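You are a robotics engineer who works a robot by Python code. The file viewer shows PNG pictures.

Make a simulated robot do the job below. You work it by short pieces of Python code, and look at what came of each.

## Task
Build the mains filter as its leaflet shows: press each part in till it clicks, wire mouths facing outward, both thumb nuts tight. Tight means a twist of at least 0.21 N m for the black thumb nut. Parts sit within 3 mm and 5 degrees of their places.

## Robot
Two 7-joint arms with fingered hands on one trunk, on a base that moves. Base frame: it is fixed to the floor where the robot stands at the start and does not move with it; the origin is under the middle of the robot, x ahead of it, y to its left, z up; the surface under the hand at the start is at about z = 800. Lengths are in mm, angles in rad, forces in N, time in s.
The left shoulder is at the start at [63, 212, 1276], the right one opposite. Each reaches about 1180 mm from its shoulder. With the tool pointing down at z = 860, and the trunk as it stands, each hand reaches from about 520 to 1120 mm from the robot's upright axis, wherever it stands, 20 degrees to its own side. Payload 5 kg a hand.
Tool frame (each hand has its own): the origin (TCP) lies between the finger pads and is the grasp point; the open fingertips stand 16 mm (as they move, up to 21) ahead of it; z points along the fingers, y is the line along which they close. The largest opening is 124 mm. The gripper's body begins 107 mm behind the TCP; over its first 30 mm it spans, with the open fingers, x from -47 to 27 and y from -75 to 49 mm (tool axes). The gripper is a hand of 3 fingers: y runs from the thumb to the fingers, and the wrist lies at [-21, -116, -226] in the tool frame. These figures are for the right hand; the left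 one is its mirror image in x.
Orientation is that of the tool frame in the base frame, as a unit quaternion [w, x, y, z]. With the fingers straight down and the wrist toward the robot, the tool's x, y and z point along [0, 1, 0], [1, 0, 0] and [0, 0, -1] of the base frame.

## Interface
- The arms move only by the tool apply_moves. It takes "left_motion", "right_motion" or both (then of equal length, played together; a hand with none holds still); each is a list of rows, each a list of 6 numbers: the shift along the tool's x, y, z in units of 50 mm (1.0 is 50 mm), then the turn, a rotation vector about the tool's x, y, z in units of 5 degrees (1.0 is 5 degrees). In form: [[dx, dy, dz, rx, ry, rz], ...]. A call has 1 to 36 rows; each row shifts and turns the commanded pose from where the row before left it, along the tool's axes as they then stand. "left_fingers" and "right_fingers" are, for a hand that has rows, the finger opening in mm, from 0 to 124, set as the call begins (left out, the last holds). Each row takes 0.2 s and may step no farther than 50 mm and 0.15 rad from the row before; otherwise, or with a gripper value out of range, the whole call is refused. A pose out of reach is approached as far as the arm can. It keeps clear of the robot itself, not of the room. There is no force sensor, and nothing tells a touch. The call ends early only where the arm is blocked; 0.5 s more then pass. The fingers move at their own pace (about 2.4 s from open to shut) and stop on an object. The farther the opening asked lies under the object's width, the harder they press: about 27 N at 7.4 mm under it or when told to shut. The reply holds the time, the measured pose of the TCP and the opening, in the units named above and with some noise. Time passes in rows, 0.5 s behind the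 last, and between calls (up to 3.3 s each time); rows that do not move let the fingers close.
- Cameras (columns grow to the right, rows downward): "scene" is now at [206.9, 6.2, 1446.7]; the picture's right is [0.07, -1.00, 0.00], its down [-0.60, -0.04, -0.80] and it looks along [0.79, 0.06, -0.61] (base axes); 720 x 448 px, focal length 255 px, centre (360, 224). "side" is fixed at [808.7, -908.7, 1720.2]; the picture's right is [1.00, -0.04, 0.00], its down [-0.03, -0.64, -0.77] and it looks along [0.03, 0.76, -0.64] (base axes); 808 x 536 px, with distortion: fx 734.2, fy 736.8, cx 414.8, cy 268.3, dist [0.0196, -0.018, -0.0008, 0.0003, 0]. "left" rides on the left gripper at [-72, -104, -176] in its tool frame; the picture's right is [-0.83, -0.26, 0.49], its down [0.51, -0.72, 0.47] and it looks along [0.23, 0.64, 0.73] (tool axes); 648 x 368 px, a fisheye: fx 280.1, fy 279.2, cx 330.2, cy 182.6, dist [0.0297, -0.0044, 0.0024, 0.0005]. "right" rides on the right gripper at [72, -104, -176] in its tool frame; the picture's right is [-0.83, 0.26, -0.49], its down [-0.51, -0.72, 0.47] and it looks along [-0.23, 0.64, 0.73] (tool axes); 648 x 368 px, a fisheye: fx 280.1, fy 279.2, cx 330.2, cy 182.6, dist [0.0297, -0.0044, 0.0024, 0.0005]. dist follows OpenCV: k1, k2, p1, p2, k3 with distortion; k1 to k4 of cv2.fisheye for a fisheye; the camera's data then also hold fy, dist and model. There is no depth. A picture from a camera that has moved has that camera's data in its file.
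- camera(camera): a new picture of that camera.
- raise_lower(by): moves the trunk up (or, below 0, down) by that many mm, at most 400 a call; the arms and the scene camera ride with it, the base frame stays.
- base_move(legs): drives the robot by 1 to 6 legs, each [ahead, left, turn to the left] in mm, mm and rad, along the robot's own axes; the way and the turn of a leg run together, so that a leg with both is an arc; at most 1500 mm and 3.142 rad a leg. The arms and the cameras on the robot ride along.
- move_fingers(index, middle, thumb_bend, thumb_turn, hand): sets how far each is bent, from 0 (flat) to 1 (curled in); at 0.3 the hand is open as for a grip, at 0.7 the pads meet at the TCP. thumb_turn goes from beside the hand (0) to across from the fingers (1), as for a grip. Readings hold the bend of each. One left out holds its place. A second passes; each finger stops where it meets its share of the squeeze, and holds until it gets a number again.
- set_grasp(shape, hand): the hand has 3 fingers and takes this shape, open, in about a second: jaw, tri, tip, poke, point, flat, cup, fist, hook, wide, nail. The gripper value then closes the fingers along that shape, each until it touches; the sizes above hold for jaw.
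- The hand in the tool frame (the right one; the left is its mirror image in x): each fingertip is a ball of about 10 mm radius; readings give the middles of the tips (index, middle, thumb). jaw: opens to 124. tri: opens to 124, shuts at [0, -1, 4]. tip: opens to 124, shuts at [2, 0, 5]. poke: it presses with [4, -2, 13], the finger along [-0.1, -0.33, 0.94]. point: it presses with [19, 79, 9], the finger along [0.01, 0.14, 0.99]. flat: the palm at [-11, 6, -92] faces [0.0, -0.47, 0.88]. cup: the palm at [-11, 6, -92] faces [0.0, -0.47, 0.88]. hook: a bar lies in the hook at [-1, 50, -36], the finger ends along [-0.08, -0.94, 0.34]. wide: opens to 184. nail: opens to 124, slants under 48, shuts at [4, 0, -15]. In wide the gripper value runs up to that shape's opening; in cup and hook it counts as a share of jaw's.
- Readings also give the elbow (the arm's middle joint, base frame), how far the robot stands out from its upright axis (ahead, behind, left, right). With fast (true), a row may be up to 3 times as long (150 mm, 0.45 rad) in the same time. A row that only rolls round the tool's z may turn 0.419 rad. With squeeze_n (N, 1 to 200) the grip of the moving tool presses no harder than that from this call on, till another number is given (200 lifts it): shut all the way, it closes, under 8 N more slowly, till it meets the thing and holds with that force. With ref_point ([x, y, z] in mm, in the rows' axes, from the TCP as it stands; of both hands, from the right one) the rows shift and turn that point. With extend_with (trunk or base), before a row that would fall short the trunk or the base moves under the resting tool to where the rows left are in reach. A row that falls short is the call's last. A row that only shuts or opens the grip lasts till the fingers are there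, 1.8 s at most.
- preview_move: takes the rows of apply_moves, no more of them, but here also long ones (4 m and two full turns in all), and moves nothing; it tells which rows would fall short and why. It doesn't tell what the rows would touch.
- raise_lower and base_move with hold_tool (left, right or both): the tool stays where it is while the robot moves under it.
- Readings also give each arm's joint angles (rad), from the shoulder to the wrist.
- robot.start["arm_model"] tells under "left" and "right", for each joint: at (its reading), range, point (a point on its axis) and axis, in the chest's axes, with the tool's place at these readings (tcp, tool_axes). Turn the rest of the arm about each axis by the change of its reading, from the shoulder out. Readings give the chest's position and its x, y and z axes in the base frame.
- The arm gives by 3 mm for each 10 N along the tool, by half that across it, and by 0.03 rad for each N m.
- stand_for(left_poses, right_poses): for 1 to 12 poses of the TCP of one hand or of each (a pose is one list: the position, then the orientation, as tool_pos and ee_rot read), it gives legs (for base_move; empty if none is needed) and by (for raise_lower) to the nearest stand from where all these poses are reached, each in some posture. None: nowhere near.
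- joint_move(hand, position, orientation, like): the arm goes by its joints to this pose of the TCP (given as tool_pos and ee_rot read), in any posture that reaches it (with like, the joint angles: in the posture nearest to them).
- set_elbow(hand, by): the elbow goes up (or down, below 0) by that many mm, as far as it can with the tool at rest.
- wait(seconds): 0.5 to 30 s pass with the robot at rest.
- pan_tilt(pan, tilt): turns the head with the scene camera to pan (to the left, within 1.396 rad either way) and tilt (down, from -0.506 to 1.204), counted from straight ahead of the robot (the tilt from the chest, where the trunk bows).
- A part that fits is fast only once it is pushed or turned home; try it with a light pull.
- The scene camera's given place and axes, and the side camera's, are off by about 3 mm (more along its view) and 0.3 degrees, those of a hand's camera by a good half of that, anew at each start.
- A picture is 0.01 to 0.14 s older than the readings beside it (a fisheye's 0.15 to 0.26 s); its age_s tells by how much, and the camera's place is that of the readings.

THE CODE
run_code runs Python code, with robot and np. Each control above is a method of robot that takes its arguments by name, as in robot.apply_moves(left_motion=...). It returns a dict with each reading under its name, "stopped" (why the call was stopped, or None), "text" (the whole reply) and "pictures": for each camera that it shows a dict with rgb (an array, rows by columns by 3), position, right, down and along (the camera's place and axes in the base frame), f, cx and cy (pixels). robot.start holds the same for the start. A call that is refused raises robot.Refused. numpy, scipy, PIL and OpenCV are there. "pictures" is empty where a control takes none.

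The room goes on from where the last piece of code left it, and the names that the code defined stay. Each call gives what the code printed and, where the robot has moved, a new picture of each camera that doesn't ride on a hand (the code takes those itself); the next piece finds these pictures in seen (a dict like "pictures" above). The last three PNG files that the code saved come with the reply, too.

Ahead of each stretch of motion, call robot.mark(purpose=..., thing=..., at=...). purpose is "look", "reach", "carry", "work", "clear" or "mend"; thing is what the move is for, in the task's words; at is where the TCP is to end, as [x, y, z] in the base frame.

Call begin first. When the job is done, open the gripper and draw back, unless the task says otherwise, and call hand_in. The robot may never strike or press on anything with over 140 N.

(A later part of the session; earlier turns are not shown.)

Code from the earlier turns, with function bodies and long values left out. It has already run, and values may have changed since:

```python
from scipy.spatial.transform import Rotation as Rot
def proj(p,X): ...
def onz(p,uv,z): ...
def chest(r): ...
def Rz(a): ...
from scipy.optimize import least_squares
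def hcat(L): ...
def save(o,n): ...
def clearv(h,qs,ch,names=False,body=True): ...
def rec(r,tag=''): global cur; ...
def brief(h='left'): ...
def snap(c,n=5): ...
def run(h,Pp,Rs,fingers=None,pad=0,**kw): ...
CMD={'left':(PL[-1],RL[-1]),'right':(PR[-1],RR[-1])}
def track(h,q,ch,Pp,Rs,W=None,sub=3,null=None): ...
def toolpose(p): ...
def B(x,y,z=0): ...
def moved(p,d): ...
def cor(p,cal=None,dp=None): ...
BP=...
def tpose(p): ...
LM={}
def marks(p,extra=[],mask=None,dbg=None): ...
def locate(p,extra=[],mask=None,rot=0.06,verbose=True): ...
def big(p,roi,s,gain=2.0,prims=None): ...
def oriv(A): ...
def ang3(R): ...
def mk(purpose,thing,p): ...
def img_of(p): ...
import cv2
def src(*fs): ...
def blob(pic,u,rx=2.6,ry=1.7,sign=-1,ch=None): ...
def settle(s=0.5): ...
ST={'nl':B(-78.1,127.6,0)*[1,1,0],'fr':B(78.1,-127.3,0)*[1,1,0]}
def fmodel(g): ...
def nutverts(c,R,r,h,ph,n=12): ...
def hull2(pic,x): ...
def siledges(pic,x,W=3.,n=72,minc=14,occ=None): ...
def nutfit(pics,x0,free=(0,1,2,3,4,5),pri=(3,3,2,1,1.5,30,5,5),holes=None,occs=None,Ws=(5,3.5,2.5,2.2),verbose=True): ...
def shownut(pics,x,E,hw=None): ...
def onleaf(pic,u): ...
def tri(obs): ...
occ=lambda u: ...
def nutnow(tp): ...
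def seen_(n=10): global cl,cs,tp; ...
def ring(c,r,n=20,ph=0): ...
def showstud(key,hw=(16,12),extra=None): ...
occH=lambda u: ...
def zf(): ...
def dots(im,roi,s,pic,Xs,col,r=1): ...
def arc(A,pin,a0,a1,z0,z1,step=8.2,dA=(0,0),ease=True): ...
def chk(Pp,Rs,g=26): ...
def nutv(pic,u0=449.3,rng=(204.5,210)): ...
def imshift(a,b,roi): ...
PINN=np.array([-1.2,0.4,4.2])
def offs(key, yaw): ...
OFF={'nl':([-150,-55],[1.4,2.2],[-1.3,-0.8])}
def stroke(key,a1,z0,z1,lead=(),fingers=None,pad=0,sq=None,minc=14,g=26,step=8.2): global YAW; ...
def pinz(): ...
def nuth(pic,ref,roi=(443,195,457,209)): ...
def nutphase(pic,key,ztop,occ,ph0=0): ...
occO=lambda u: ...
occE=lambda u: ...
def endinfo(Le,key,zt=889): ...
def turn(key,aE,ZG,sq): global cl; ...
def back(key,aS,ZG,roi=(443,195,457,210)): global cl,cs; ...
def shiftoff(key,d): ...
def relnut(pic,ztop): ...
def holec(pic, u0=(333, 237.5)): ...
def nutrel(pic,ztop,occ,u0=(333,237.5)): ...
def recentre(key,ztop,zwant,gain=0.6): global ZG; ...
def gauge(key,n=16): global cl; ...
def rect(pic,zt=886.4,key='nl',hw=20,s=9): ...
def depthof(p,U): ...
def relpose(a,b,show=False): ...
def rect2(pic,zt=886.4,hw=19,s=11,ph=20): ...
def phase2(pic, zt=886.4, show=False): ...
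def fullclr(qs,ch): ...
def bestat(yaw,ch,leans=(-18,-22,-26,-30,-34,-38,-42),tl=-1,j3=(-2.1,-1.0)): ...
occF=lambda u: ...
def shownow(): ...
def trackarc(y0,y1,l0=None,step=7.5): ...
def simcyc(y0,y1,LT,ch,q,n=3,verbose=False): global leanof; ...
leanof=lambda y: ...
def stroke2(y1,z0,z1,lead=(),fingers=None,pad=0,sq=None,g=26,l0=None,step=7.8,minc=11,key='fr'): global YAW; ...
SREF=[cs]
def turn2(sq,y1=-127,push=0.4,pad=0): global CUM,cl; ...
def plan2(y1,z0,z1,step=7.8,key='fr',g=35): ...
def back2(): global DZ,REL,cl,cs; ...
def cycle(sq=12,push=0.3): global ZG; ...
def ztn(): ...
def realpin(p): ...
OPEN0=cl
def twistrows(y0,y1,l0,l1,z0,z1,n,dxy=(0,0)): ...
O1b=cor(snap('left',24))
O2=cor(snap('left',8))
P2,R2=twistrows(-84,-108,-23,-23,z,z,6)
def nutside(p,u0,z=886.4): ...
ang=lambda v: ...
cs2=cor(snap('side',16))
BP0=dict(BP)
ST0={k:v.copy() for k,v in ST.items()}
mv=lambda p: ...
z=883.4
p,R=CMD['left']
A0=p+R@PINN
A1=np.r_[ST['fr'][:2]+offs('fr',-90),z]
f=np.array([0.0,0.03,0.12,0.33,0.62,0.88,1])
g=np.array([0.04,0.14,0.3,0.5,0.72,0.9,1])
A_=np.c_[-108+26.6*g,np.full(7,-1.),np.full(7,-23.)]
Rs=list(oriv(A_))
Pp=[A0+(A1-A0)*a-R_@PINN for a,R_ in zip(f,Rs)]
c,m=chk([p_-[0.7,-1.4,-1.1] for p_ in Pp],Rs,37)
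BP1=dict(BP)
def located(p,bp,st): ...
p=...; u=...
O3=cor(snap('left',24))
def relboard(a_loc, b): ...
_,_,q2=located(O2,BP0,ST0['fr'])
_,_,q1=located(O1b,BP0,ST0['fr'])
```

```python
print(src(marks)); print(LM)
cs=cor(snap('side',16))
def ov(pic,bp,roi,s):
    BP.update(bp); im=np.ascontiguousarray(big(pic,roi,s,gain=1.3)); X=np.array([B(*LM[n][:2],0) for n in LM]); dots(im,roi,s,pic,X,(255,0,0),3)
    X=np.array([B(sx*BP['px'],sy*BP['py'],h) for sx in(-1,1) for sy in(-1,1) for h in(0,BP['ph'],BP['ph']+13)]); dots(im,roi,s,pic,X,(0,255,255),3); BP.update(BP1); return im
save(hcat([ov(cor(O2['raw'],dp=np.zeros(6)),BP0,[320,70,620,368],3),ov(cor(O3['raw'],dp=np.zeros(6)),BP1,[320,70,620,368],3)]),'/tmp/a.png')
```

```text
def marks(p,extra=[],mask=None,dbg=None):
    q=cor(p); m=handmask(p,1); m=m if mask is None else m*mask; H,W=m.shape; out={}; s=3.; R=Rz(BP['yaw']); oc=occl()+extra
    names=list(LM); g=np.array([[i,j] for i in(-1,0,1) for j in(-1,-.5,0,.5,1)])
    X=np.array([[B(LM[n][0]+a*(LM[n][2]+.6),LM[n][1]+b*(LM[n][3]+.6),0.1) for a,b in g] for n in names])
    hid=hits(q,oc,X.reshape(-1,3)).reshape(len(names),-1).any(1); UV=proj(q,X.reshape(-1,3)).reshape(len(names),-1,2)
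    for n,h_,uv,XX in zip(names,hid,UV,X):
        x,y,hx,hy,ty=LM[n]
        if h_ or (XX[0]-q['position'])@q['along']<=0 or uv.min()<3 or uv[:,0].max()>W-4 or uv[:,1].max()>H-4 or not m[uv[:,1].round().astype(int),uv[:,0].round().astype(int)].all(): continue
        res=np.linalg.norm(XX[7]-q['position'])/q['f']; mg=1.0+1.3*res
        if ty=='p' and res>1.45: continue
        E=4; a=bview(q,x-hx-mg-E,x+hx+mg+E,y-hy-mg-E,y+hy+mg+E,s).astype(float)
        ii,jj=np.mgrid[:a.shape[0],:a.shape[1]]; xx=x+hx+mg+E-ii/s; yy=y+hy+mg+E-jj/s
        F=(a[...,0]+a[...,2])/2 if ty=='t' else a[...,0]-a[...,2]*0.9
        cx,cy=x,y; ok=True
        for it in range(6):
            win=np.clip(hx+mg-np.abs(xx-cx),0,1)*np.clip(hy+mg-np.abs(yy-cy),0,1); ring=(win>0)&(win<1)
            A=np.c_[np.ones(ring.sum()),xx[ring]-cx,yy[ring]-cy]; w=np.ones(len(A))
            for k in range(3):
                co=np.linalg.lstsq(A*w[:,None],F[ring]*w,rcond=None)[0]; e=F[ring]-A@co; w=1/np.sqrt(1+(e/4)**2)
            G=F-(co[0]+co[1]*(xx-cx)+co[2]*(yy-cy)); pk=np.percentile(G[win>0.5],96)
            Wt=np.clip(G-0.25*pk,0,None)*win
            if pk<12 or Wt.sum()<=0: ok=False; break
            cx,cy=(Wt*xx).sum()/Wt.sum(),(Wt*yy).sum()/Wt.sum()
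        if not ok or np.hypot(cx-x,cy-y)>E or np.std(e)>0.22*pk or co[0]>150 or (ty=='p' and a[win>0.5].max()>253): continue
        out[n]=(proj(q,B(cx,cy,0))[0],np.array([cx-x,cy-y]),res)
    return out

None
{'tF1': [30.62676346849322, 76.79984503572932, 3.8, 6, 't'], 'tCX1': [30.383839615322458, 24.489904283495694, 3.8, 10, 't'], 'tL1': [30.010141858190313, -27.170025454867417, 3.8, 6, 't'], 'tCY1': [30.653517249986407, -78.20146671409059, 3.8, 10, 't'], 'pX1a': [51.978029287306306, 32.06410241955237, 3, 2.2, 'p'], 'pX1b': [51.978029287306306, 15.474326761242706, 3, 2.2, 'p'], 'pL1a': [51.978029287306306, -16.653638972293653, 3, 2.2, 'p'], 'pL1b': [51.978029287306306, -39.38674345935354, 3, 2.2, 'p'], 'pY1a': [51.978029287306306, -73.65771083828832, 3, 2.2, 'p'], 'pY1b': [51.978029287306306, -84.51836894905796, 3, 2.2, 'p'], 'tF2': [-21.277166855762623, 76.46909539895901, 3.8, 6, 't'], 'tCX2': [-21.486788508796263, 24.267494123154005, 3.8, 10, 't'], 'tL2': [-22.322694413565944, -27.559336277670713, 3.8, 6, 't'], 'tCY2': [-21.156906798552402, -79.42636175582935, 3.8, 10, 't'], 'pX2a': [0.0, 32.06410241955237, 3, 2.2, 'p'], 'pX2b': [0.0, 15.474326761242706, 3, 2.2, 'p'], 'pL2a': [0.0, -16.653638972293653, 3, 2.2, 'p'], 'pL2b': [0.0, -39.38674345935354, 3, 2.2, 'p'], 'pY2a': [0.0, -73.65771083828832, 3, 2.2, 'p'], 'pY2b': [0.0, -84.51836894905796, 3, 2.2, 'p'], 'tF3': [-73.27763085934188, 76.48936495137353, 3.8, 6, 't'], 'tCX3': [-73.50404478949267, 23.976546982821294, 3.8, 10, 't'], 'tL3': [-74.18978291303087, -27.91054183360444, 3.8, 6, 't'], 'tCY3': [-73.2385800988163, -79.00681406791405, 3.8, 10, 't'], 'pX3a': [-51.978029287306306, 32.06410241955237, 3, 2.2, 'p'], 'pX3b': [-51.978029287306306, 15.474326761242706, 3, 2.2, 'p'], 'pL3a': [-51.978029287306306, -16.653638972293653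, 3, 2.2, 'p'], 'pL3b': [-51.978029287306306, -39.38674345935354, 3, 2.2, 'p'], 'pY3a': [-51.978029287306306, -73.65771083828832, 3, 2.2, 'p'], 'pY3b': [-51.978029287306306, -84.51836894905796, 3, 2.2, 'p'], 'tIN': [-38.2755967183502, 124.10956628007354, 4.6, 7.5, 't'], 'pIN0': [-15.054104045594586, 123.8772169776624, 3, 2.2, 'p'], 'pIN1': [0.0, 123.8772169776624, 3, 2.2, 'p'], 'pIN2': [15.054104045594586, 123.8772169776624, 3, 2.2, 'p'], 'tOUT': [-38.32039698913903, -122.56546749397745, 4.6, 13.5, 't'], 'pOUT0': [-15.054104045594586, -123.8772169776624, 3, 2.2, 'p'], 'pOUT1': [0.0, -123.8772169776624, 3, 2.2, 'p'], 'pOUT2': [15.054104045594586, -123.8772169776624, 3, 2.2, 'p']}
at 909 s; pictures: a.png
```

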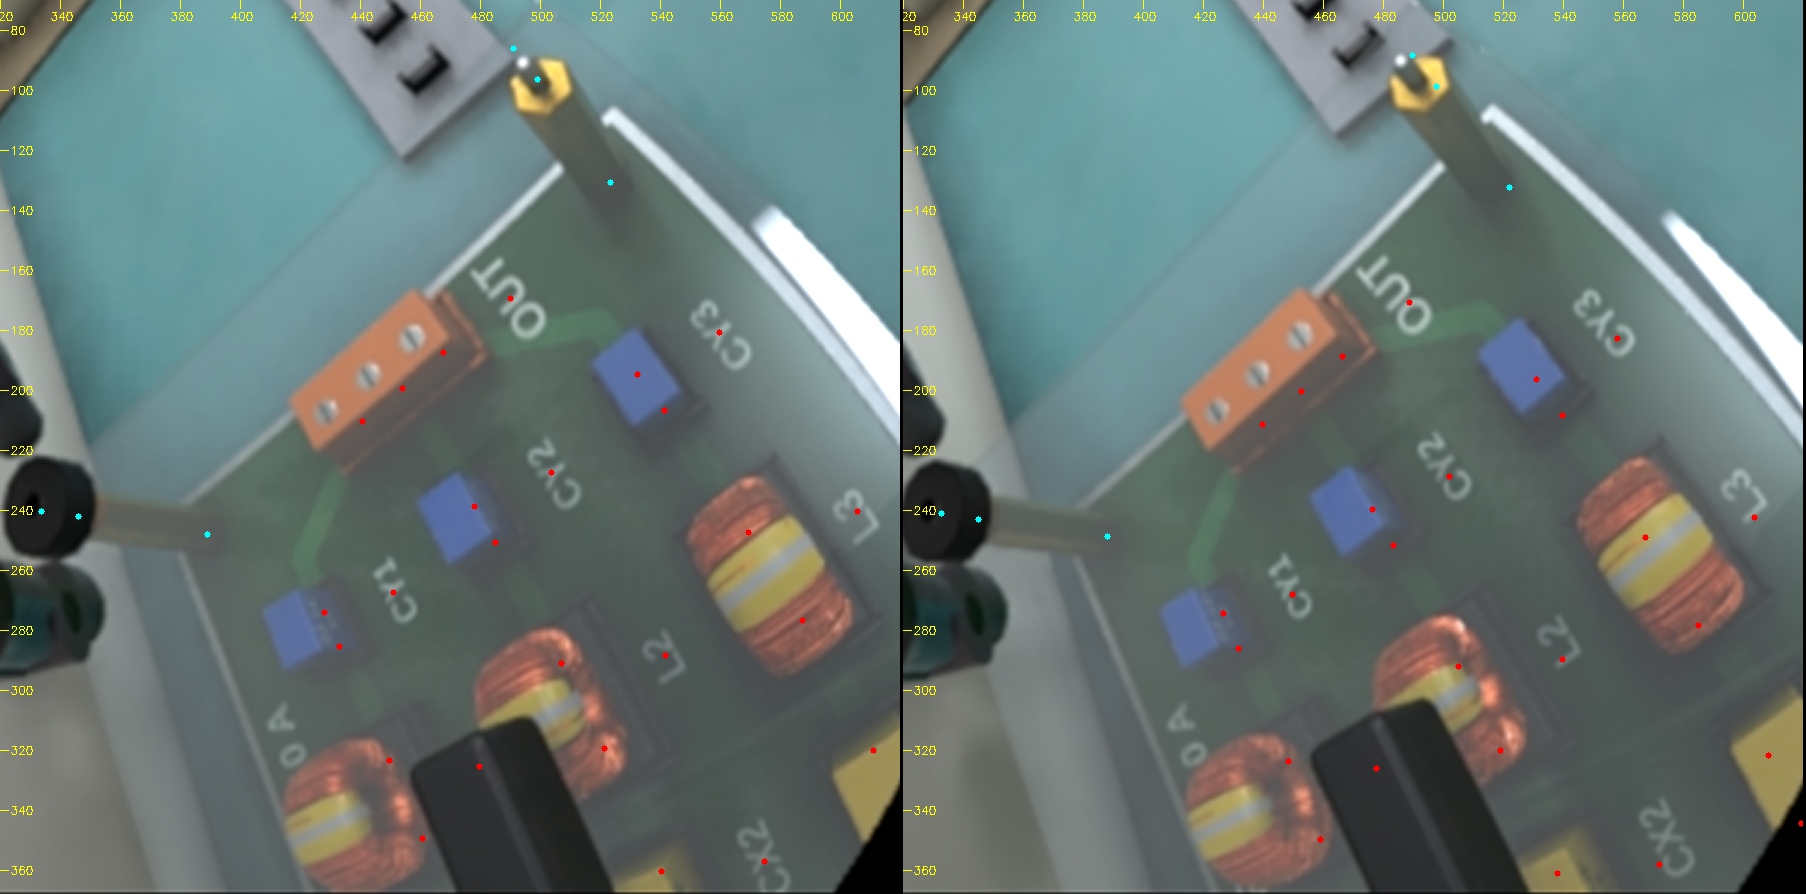

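```python
for nme,p in(('before',SREF[-1]),('after slip',cs2),('now',cs)):
    print(nme,nutside(p,(449.5,202) if nme=='before' else (451,204)).round(1))
# side camera: track board features
g_=lambda p:np.clip(img_of(p).astype(np.float32)@np.float32([.3,.59,.11]),0,255).astype(np.uint8)
A_,B__=g_(SREF[-1]),g_(cs)
pts=np.float32([[465,324],[440,228],[568,315],[492,313],[509,310],[525,309],[507,303],[523,302],[457,263],[469,301],[496,295],[480,221],[495,220],[472,292]]); hz=[812,812,812,815.5,828,828,840,840,815.5,815.5,815.5,840,840,876]
g0=np.array([proj(cs,np.r_[mv(x),x[2]][None])[0] for x in [onz(SREF[-1],p[None].astype(float),h)[0] for p,h in zip(pts,hz)]],np.float32)
V_,st_,er_=cv2.calcOpticalFlowPyrLK(A_,B__,pts,g0.copy(),winSize=(9,9),maxLevel=0,flags=cv2.OPTFLOW_USE_INITIAL_FLOW,criteria=(3,50,0.001))
for p,v,g00,e in zip(pts,V_,g0,er_): print(p,(v-p).round(2),(v-g00).round(2),e.round(1))
print(relpose(O2,O3))
save(hcat([big(cs2,[430,180,610,345],5,gain=1.2),big(cs,[430,180,610,345],5,gain=1.2)]),'/tmp/a.png')
```

```text
before [932.9 277.1 886.4]
after slip [935.4 268.9 886.4]
now [935.4 269.  886.4]
[465. 324.] [9.36 2.68] [0.78 0.18] [6.4]
[440. 228.] [1.28 2.43] [0.24 0.  ] [3.]
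[568. 315.] [ 7.8 -1.1] [ 0.47 -0.2 ] [8.6]
[492. 313.] [8.43 1.73] [0.63 0.19] [11.2]
[509. 310.] [8.69 1.2 ] [0.74 0.17] [4.9]
[525. 309.] [8.61 0.54] [0.82 0.02] [7.]
[507. 303.] [8.58 1.1 ] [ 0.73 -0.  ] [7.5]
[523. 302.] [8.04 0.59] [0.35 0.  ] [5.9]
[457. 263.] [5.43 2.41] [1.52 0.17] [6.5]
[469. 301.] [8.69 2.72] [1.8  0.52] [4.4]
[496. 295.] [7.05 1.27] [ 0.68 -0.02] [4.4]
[480. 221.] [1.08 1.5 ] [-0.28  0.16] [1.7]
[495. 220.] [0.99 1.04] [-0.25  0.12] [1.8]
[472. 292.] [9.46 2.56] [1.01 0.29] [5.4]
(array([ 7.57, -0.68,  2.3 ]), array([ 0.63, -0.82,  1.73]), np.int64(125), np.float64(2.930912366285085), array([7.76, 1.45, 0.87]))
at 909 s; pictures: a.png
```

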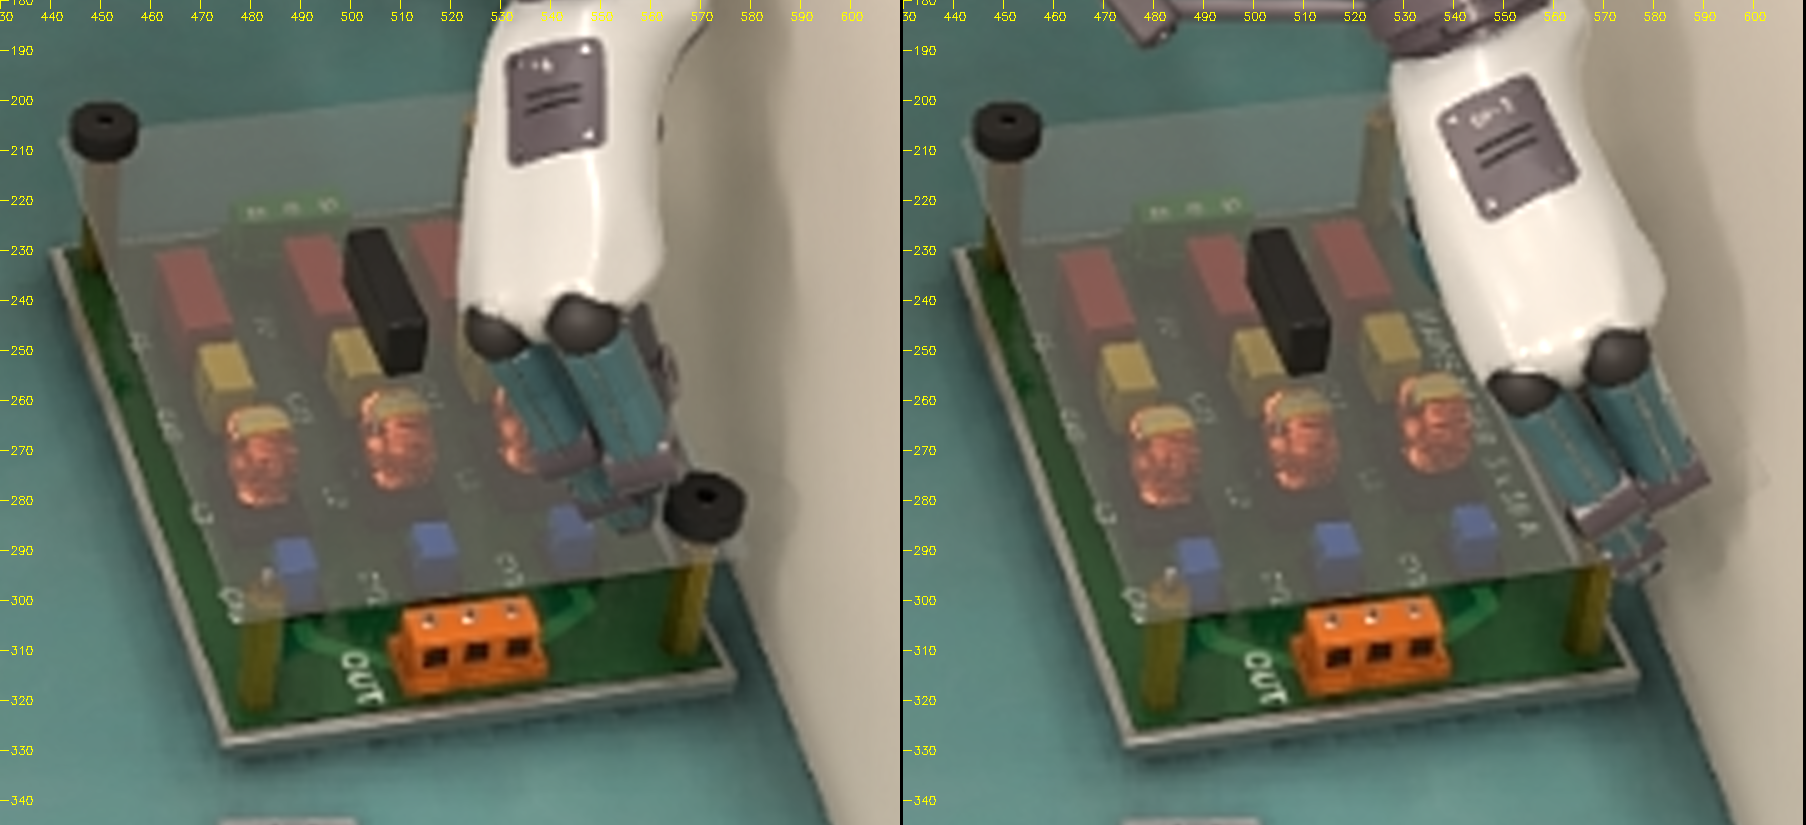

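```python
dth=3.0; Q=Rz(dth); newfr=ST0['fr']+[14.0,1.0,0]
c=mv([BP0['x'],BP0['y']]); BP['x'],BP['y'],BP['yaw']=c[0],c[1],BP0['yaw']+dth; BP1=dict(BP)
ST['fr']=newfr; ST['nl']=np.r_[mv(ST0['nl']),0]; print(ST['nl']-ST0['nl'])
settle(0.5); O3=cor(snap('left',24)); cl=O3; brief()
a,b,q3=located(O3,BP1,ST['fr']); st=ST['fr']
x,E=nutfit([q3],np.r_[st[:2],881.5,13.65,9.8,7,0,0],free=(0,1,5),occs=[occO],pri=(3,3,1,1,1,60,1,1),Ws=(5,3.5,2.5),verbose=False)
print('pin',a,b,'nut',(x[:2]-st[:2]).round(2),round(x[5],1),blob(O3,(329,239),3,3.6),phase2(O3,886.4),nutrel(O3,886.4,occO,u0=blob(O3,(329,239),3,3.6))[:2])
for q in(q2,q1):
    tb,Rb,q3b,n,res=relboard(q,O3); print('pin',(tb+Rb@PINN-st).round(2),ang3(Rb).round(1),n,round(res,2))
print('cmd pin',CMD['left'][0]+CMD['left'][1]@PINN-st)
save(hcat([big(O2,[306,212,362,265],14,gain=1.7),big(O3,[306,212,362,265],14,gain=1.7)]),'/tmp/a.png')
```

```text
[ 1.66 -8.64  0.  ]
t 909.9 stop None | left [1123.0, 37.3, 888.4] gap 36.4 q [ 1.39  0.9  -1.59  1.18  2.19 -0.7  -1.71] E [627.0, 224.9, 1258.0] clr 21 pip/Bwall chest [307.5, -340.8, 1372.1]
too few landmarks []
pin [ -2.45  -0.65 884.25] [-81.9  -0.8 -23.6] nut [-0.99  0.19] 4.5 [328.6  239.51] (np.float64(5.0), np.float64(0.15), np.float64(0.16)) (array([ -1.45,  -0.84, 884.25]), np.float64(4.43730250834848))
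pin [ -1.22   0.16 884.34] [-81.5  -0.9 -23.8] 206 0.18
pin [ -1.72   0.13 884.51] [-81.   -0.9 -23.9] 167 1.15
cmd pin [ -0.2   -1.45 883.4 ]
at 910 s; pictures: scene, side, a.png
```

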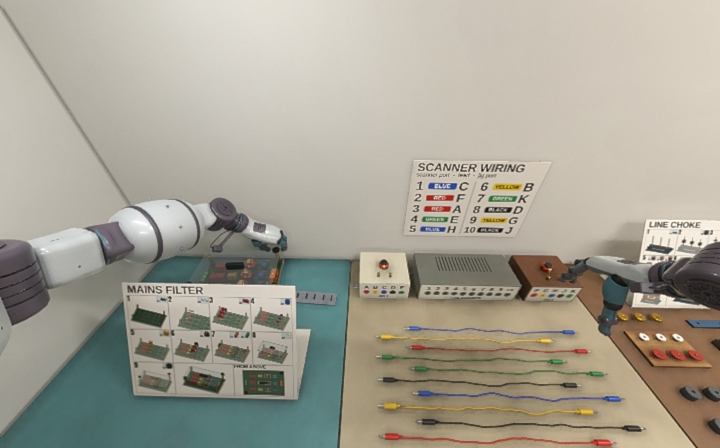

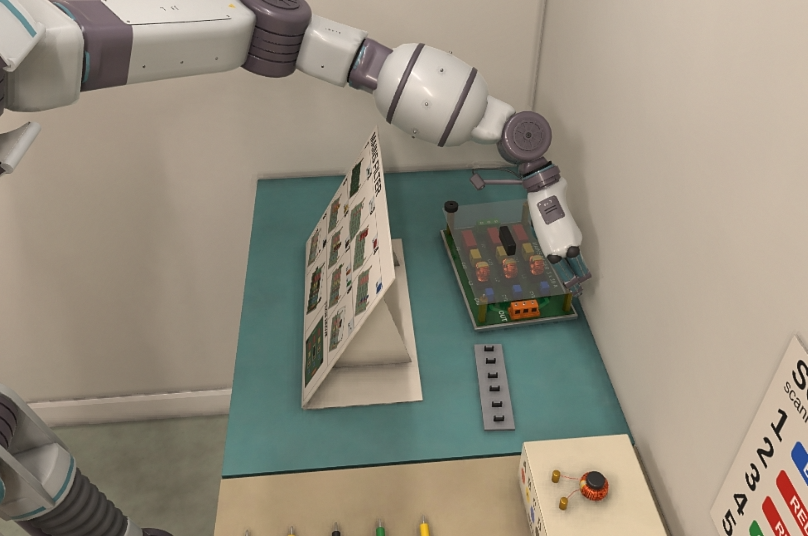

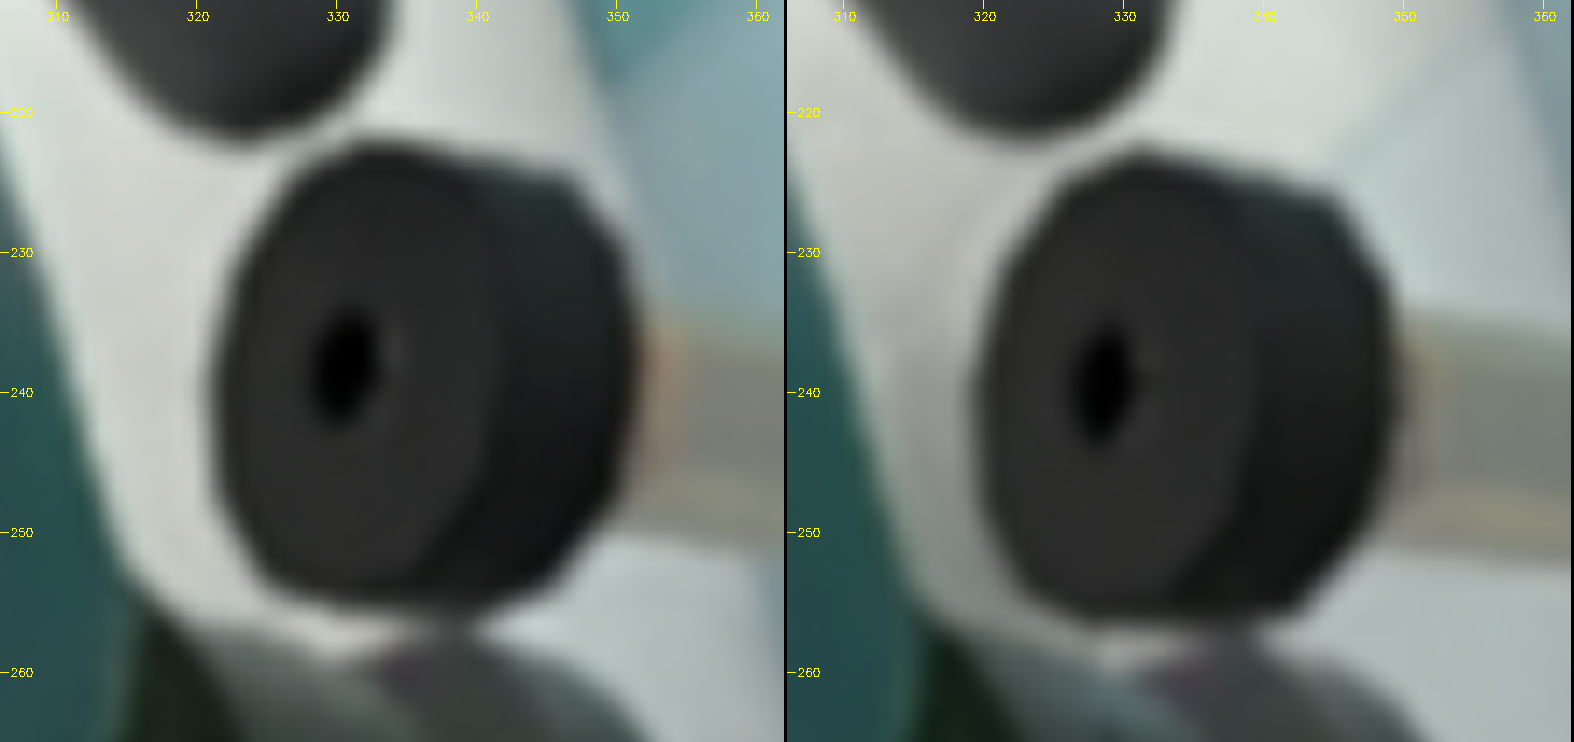

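```python
OFF['fr']=([-127,-56],[-0.2+2.0]*2,[-1.45+0.4]*2); z=883.4
Pp,Rs=twistrows(-81.4,-91,-23,-24.5,z,z,2)
P2,R2=twistrows(-91,-106,-24.5,-24.5,884.4,884.4,3,dxy=-offs('fr',-90)+[2.7,0]); c,m=chk(P2,R2); assert c>13
mk('reach','thumb nut',ST['fr']+[0,0,888]); run('left',Pp,Rs,None,2); YAW=-91; brief()
O4=cor(snap('left',24)); cl=O4; u=blob(O4,(329,239),3,3.6)
print(u,nutrel(O4,886.4,occO,u0=u)[:2],phase2(O4,886.4))
for q in(q2,q1):
    tb,Rb,q3b,n,res=relboard(q,O4); print('pin',(tb+Rb@PINN-ST['fr']).round(2),ang3(Rb).round(1),n,round(res,2))
save(hcat([big(O1b,[306,212,362,265],14,gain=1.7),big(O4,[306,212,362,265],14,gain=1.7)]),'/tmp/a.png')
```

```text
rows 3 clr 12 palm/Bwall fingers 11 margin 0.56 [ 1.36  0.78 -1.49  0.89  2.3  -1.13 -2.2 ]
Traceback (most recent call last):
  File "code517", line 3, in <module>
    P2,R2=twistrows(-91,-106,-24.5,-24.5,884.4,884.4,3,dxy=-offs('fr',-90)+[2.7,0]); c,m=chk(P2,R2); assert c>13
                                                                                                            ^^^^
AssertionError
at 910 s; pictures: none, as the robot has not moved
```

```python
for y0,y1 in((-91,-105),(-88,-102),(-64,-78),(-66,-80)):
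    for l in(-22,-24.5,-27,-29):
        print(y0,l,end=' '); P2,R2=twistrows(y0+0.01,y1,l,l,884.4,884.4,1,dxy=-offs('fr',-90)+[2.7,0]); P1_,R1__=twistrows(y0+1,y0,l,l,884.4,884.4,1,dxy=-offs('fr',-90)+[0.5,0])
        ch=chest(cur); qs=track('left',cur['left_joint angles'],ch,np.array(P1_*3+P2*2),np.array(R1__*3+R2*2)); c,nm=clearv('left',qs,ch,True); print(c[2].round(0),nm[2],c[-1].round(0),nm[-1],qs[2,5].round(2))
```

```text
-91 -22 22.0 palm/Bwall 7.0 palm/Bwall -0.9
-91 -24.5 26.0 pip/Bwall 12.0 palm/Bwall -0.85
-91 -27 27.0 pip/Bwall 18.0 palm/Bwall -0.81
-91 -29 29.0 pip/Bwall 22.0 palm/Bwall -0.77
-88 -22 22.0 pip/Bwall 10.0 palm/Bwall -0.85
-88 -24.5 24.0 pip/Bwall 15.0 palm/Bwall -0.8
-88 -27 26.0 pip/Bwall 21.0 palm/Bwall -0.75
-88 -29 27.0 pip/Bwall 25.0 palm/Bwall -0.72
-64 -22 8.0 pip/Bwall 14.0 pip/Bwall -0.44
-64 -24.5 9.0 pip/Bwall 16.0 pip/Bwall -0.39
-64 -27 11.0 pip/Bwall 17.0 pip/Bwall -0.33
-64 -29 12.0 pip/Bwall 19.0 pip/Bwall -0.27
-66 -22 9.0 pip/Bwall 15.0 pip/Bwall -0.48
-66 -24.5 10.0 pip/Bwall 17.0 pip/Bwall -0.42
-66 -27 12.0 pip/Bwall 18.0 pip/Bwall -0.36
-66 -29 13.0 pip/Bwall 20.0 pip/Bwall -0.32
at 910 s; pictures: none, as the robot has not moved
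```

```python
LN=-25.5
Pp,Rs=twistrows(-81.4,-90,-23,LN,z,z,2)
mk('reach','thumb nut',ST['fr']+[0,0,888]); run('left',Pp,Rs,None,2); YAW=-90; brief()
O4=cor(snap('left',24)); cl=O4; u=blob(O4,(329,239),3,3.6)
print(u,nutrel(O4,886.4,occO,u0=u)[:2],phase2(O4,886.4))
for q in(q2,q1):
    tb,Rb,q3b,n,res=relboard(q,O4); print('pin',(tb+Rb@PINN-ST['fr']).round(2),ang3(Rb).round(1),n,round(res,2))
print(relpose(O3,O4))
save(hcat([big(O1b,[306,212,362,265],14,gain=1.7),big(O4,[306,212,362,265],14,gain=1.7)]),'/tmp/a.png')
```

```text
t 910.8 stop None | left [1125.3, 37.5, 887.6] gap 36.4 q [ 1.34  0.88 -1.51  1.11  2.24 -0.82 -1.93] E [628.9, 217.9, 1244.8] clr 26 pip/Bwall chest [307.4, -340.6, 1372.1]
[328.62 237.33] (array([ -0.75,   1.28, 884.52]), np.float64(4.900806975860063)) (np.float64(3.3), np.float64(0.12), np.float64(0.09))
pin [  3.08   3.41 882.94] [-90.3  -1.5 -24.2] 175 1.45
pin [  0.88   3.79 885.06] [-90.1  -2.6 -25.7] 200 0.75
(array([ 3.03,  2.15, -1.89]), array([ 0.04, -2.22, -8.59]), np.int64(179), np.float64(1.096238800642027), array([ 2.28, -1.73,  3.03]))
at 911 s; pictures: scene, side, a.png
```

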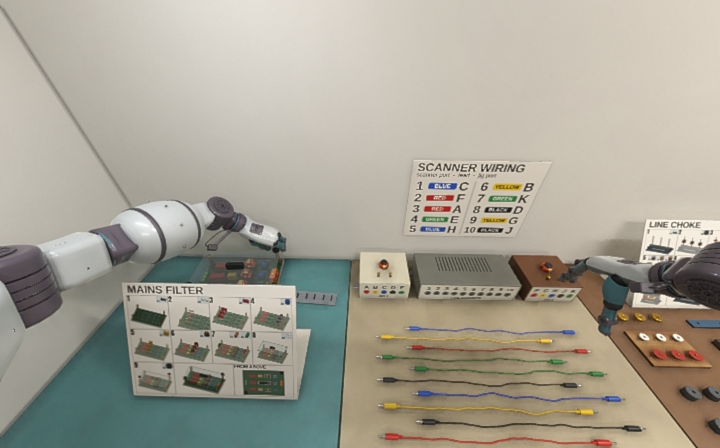

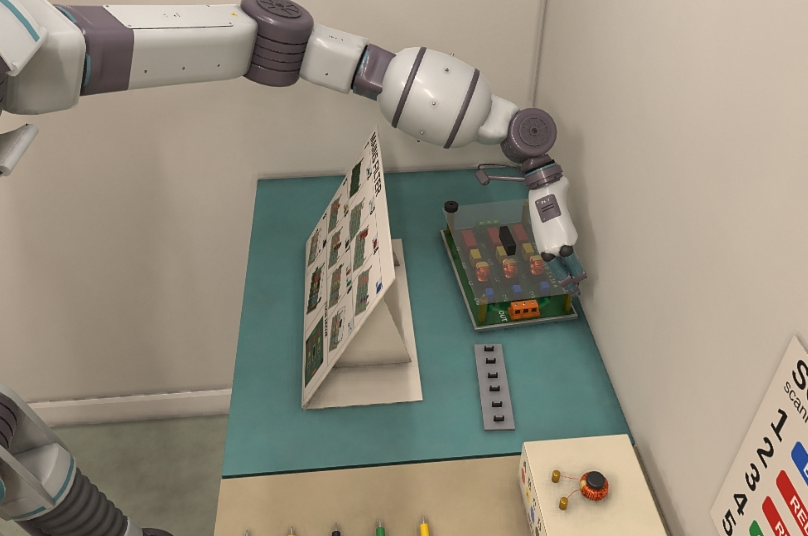

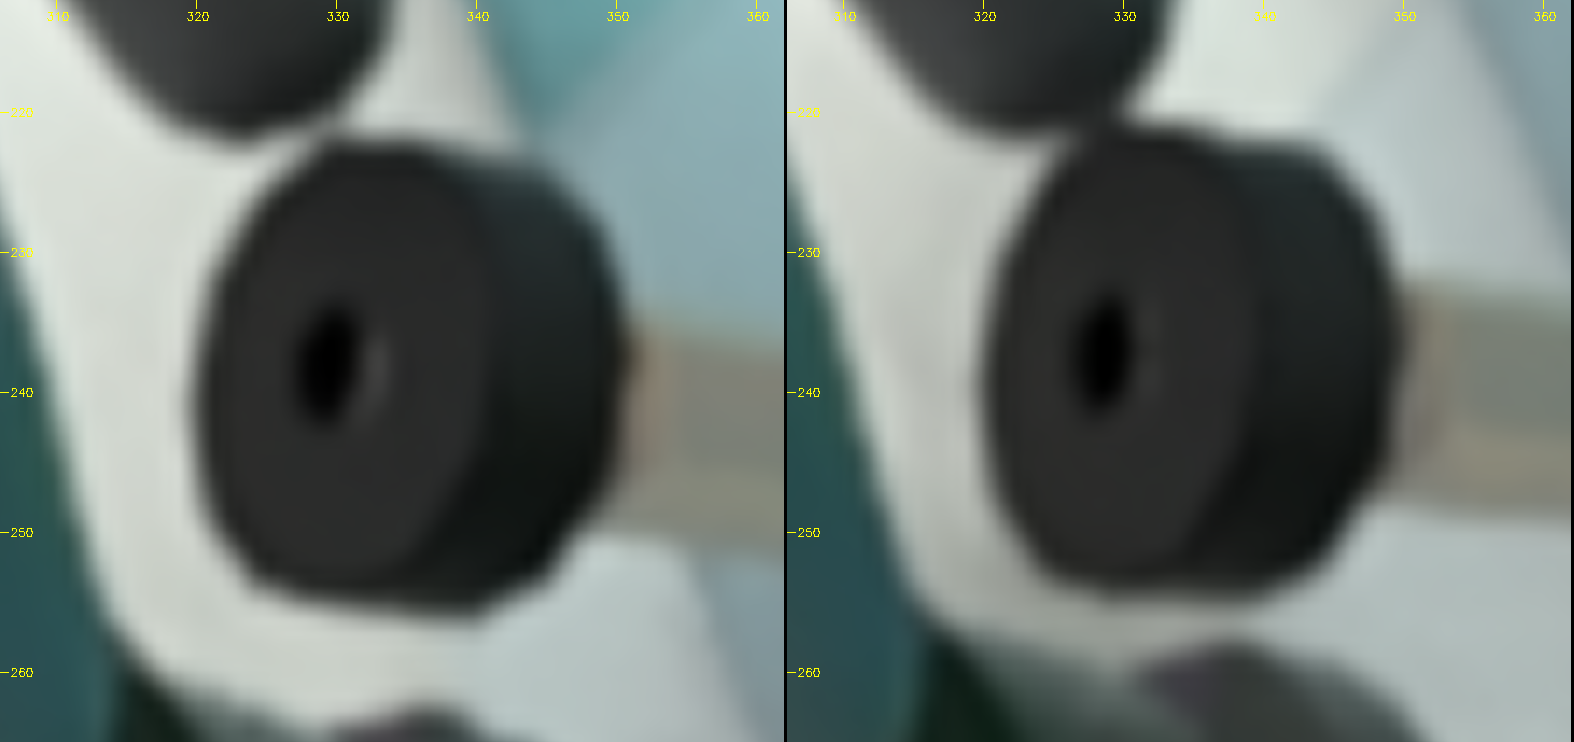

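```python
shiftoff('fr',(0.9,-0.9)); mk('work','thumb nut',ST['fr']+[0,0,888])
def look(tag):
    global cl
    cl=cor(snap('left',12)); T=np.array(cur['left_fingertips']); t,R=toolpose(cl); u=blob(cl,(329.5,238.5),2.6,3.6)
    print(tag,'t',cur['clock'],'idx',T[0],'thb',T[2],'gap',cur['left_finger_gap'],'pin',(t+R@PINN-ST['fr']).round(1),'hole',u.round(1)); STG.append(cl)
    return T[0][0]>-4.0 and T[2][0]>-6.5 and cur['left_finger_gap']>18.5
STG=[]
Pp,Rs=twistrows(-90,-90,LN,LN,z,z,1); run('left',Pp,Rs,0,4,squeeze_n=27); ok=look('shut')
if ok:
    Pp,Rs=twistrows(-90,-98,LN,LN,z,z,3); Pp=[p+np.array([1.2,-0.1,0])*(i+1)/3 for i,p in enumerate(Pp)]; run('left',Pp,Rs,None,2); YAW=-98; ok=look('8 deg')
save(hcat([big(p,[300,205,366,275],9,gain=1.5) for p in [O4]+STG]),'/tmp/a.png'); print(ok)
```

```text
shut t 912.3 idx [-11.2  17.5   5.1] thb [  0.8 -21.2   2.1] gap 20.2 pin [  3.6  -0.7 884.9] hole [332.4 237.7]
False
at 912 s; pictures: scene, side, a.png
```

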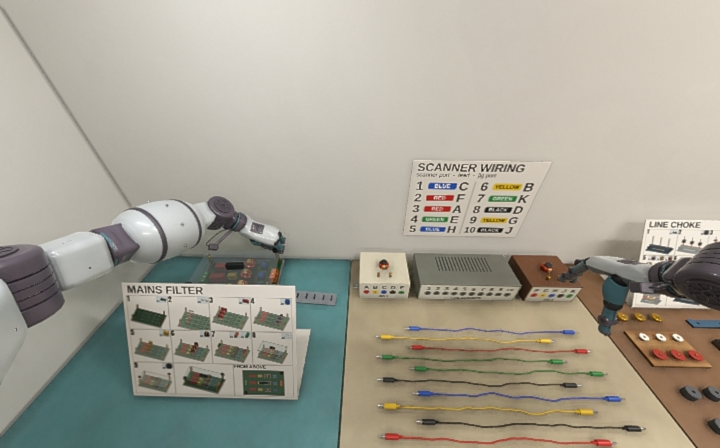

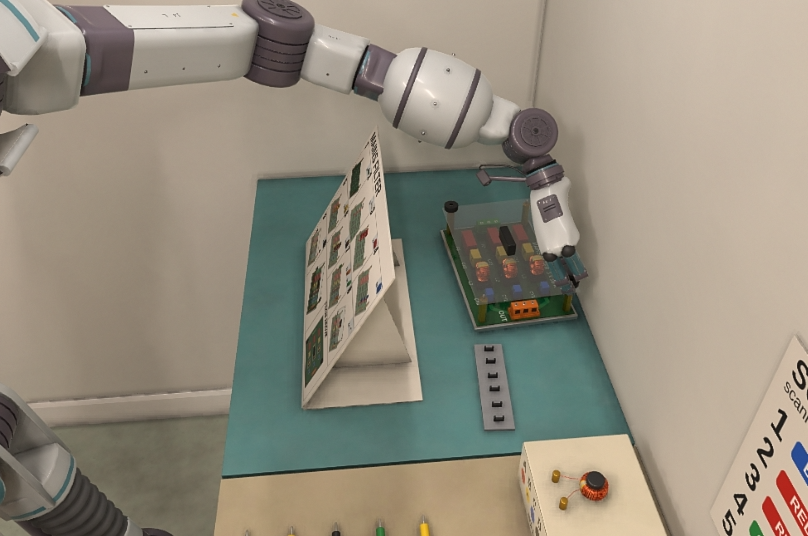

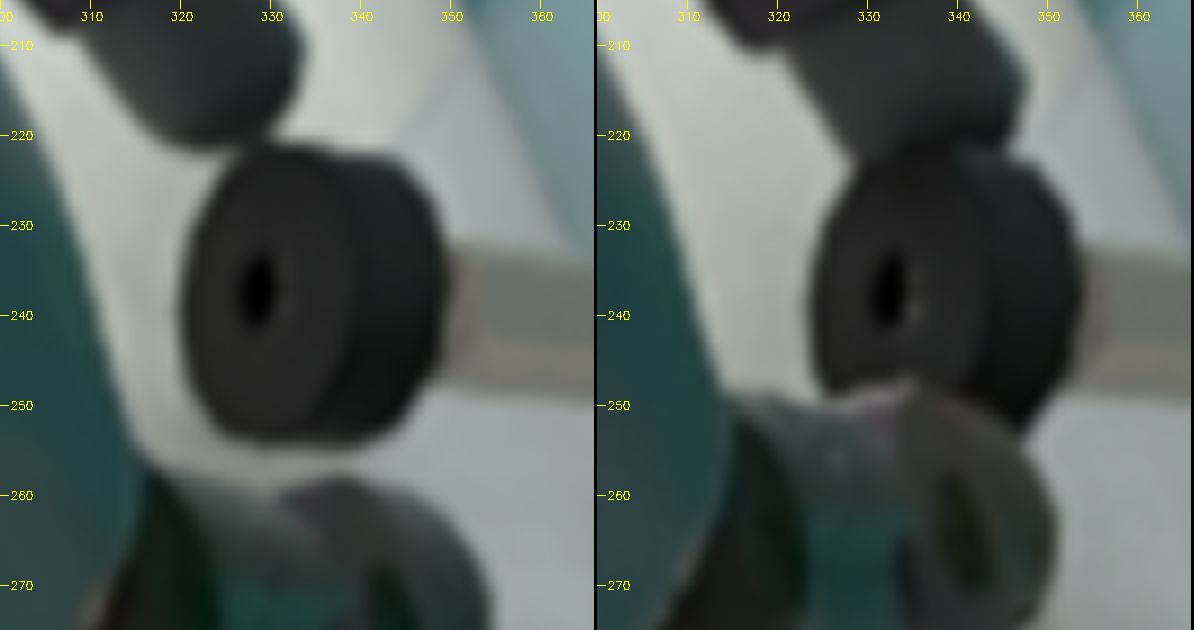

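```python
G3=cor(snap('left',24)); cs3=cor(snap('side',16))
print(relpose(O4,G3)); print(cur['left_bend'],cur['left_fingertips'])
u=blob(G3,(332,238),2.6,3.6)
for occ in(occE,):
    r_=nutrel(G3,886.4,occ,u0=u); print(r_[:2])
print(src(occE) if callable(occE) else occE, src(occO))
save(hcat([big(O4,[312,215,356,260],18,gain=2.0),big(G3,[315.5 and 316,215,360,260],18,gain=2.0)]),'/tmp/a.png')
save(hcat([big(cs,[540,240,610,325],10,gain=1.3),big(cs3,[540,240,610,325],10,gain=1.3)]),'/tmp/b.png')
save(hcat([big(O4,[200,90,380,310],5,gain=1.6),big(G3,[200,90,380,310],5,gain=1.6)]),'/tmp/c.png')
```

```text
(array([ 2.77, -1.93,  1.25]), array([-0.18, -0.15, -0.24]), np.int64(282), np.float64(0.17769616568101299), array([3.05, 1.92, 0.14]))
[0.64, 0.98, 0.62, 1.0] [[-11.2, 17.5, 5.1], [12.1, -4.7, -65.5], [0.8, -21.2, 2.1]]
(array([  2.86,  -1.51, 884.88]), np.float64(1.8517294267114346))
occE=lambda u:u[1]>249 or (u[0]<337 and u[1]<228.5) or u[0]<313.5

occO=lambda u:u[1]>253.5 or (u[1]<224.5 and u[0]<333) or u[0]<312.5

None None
at 912 s; pictures: a.png, b.png, c.png
```

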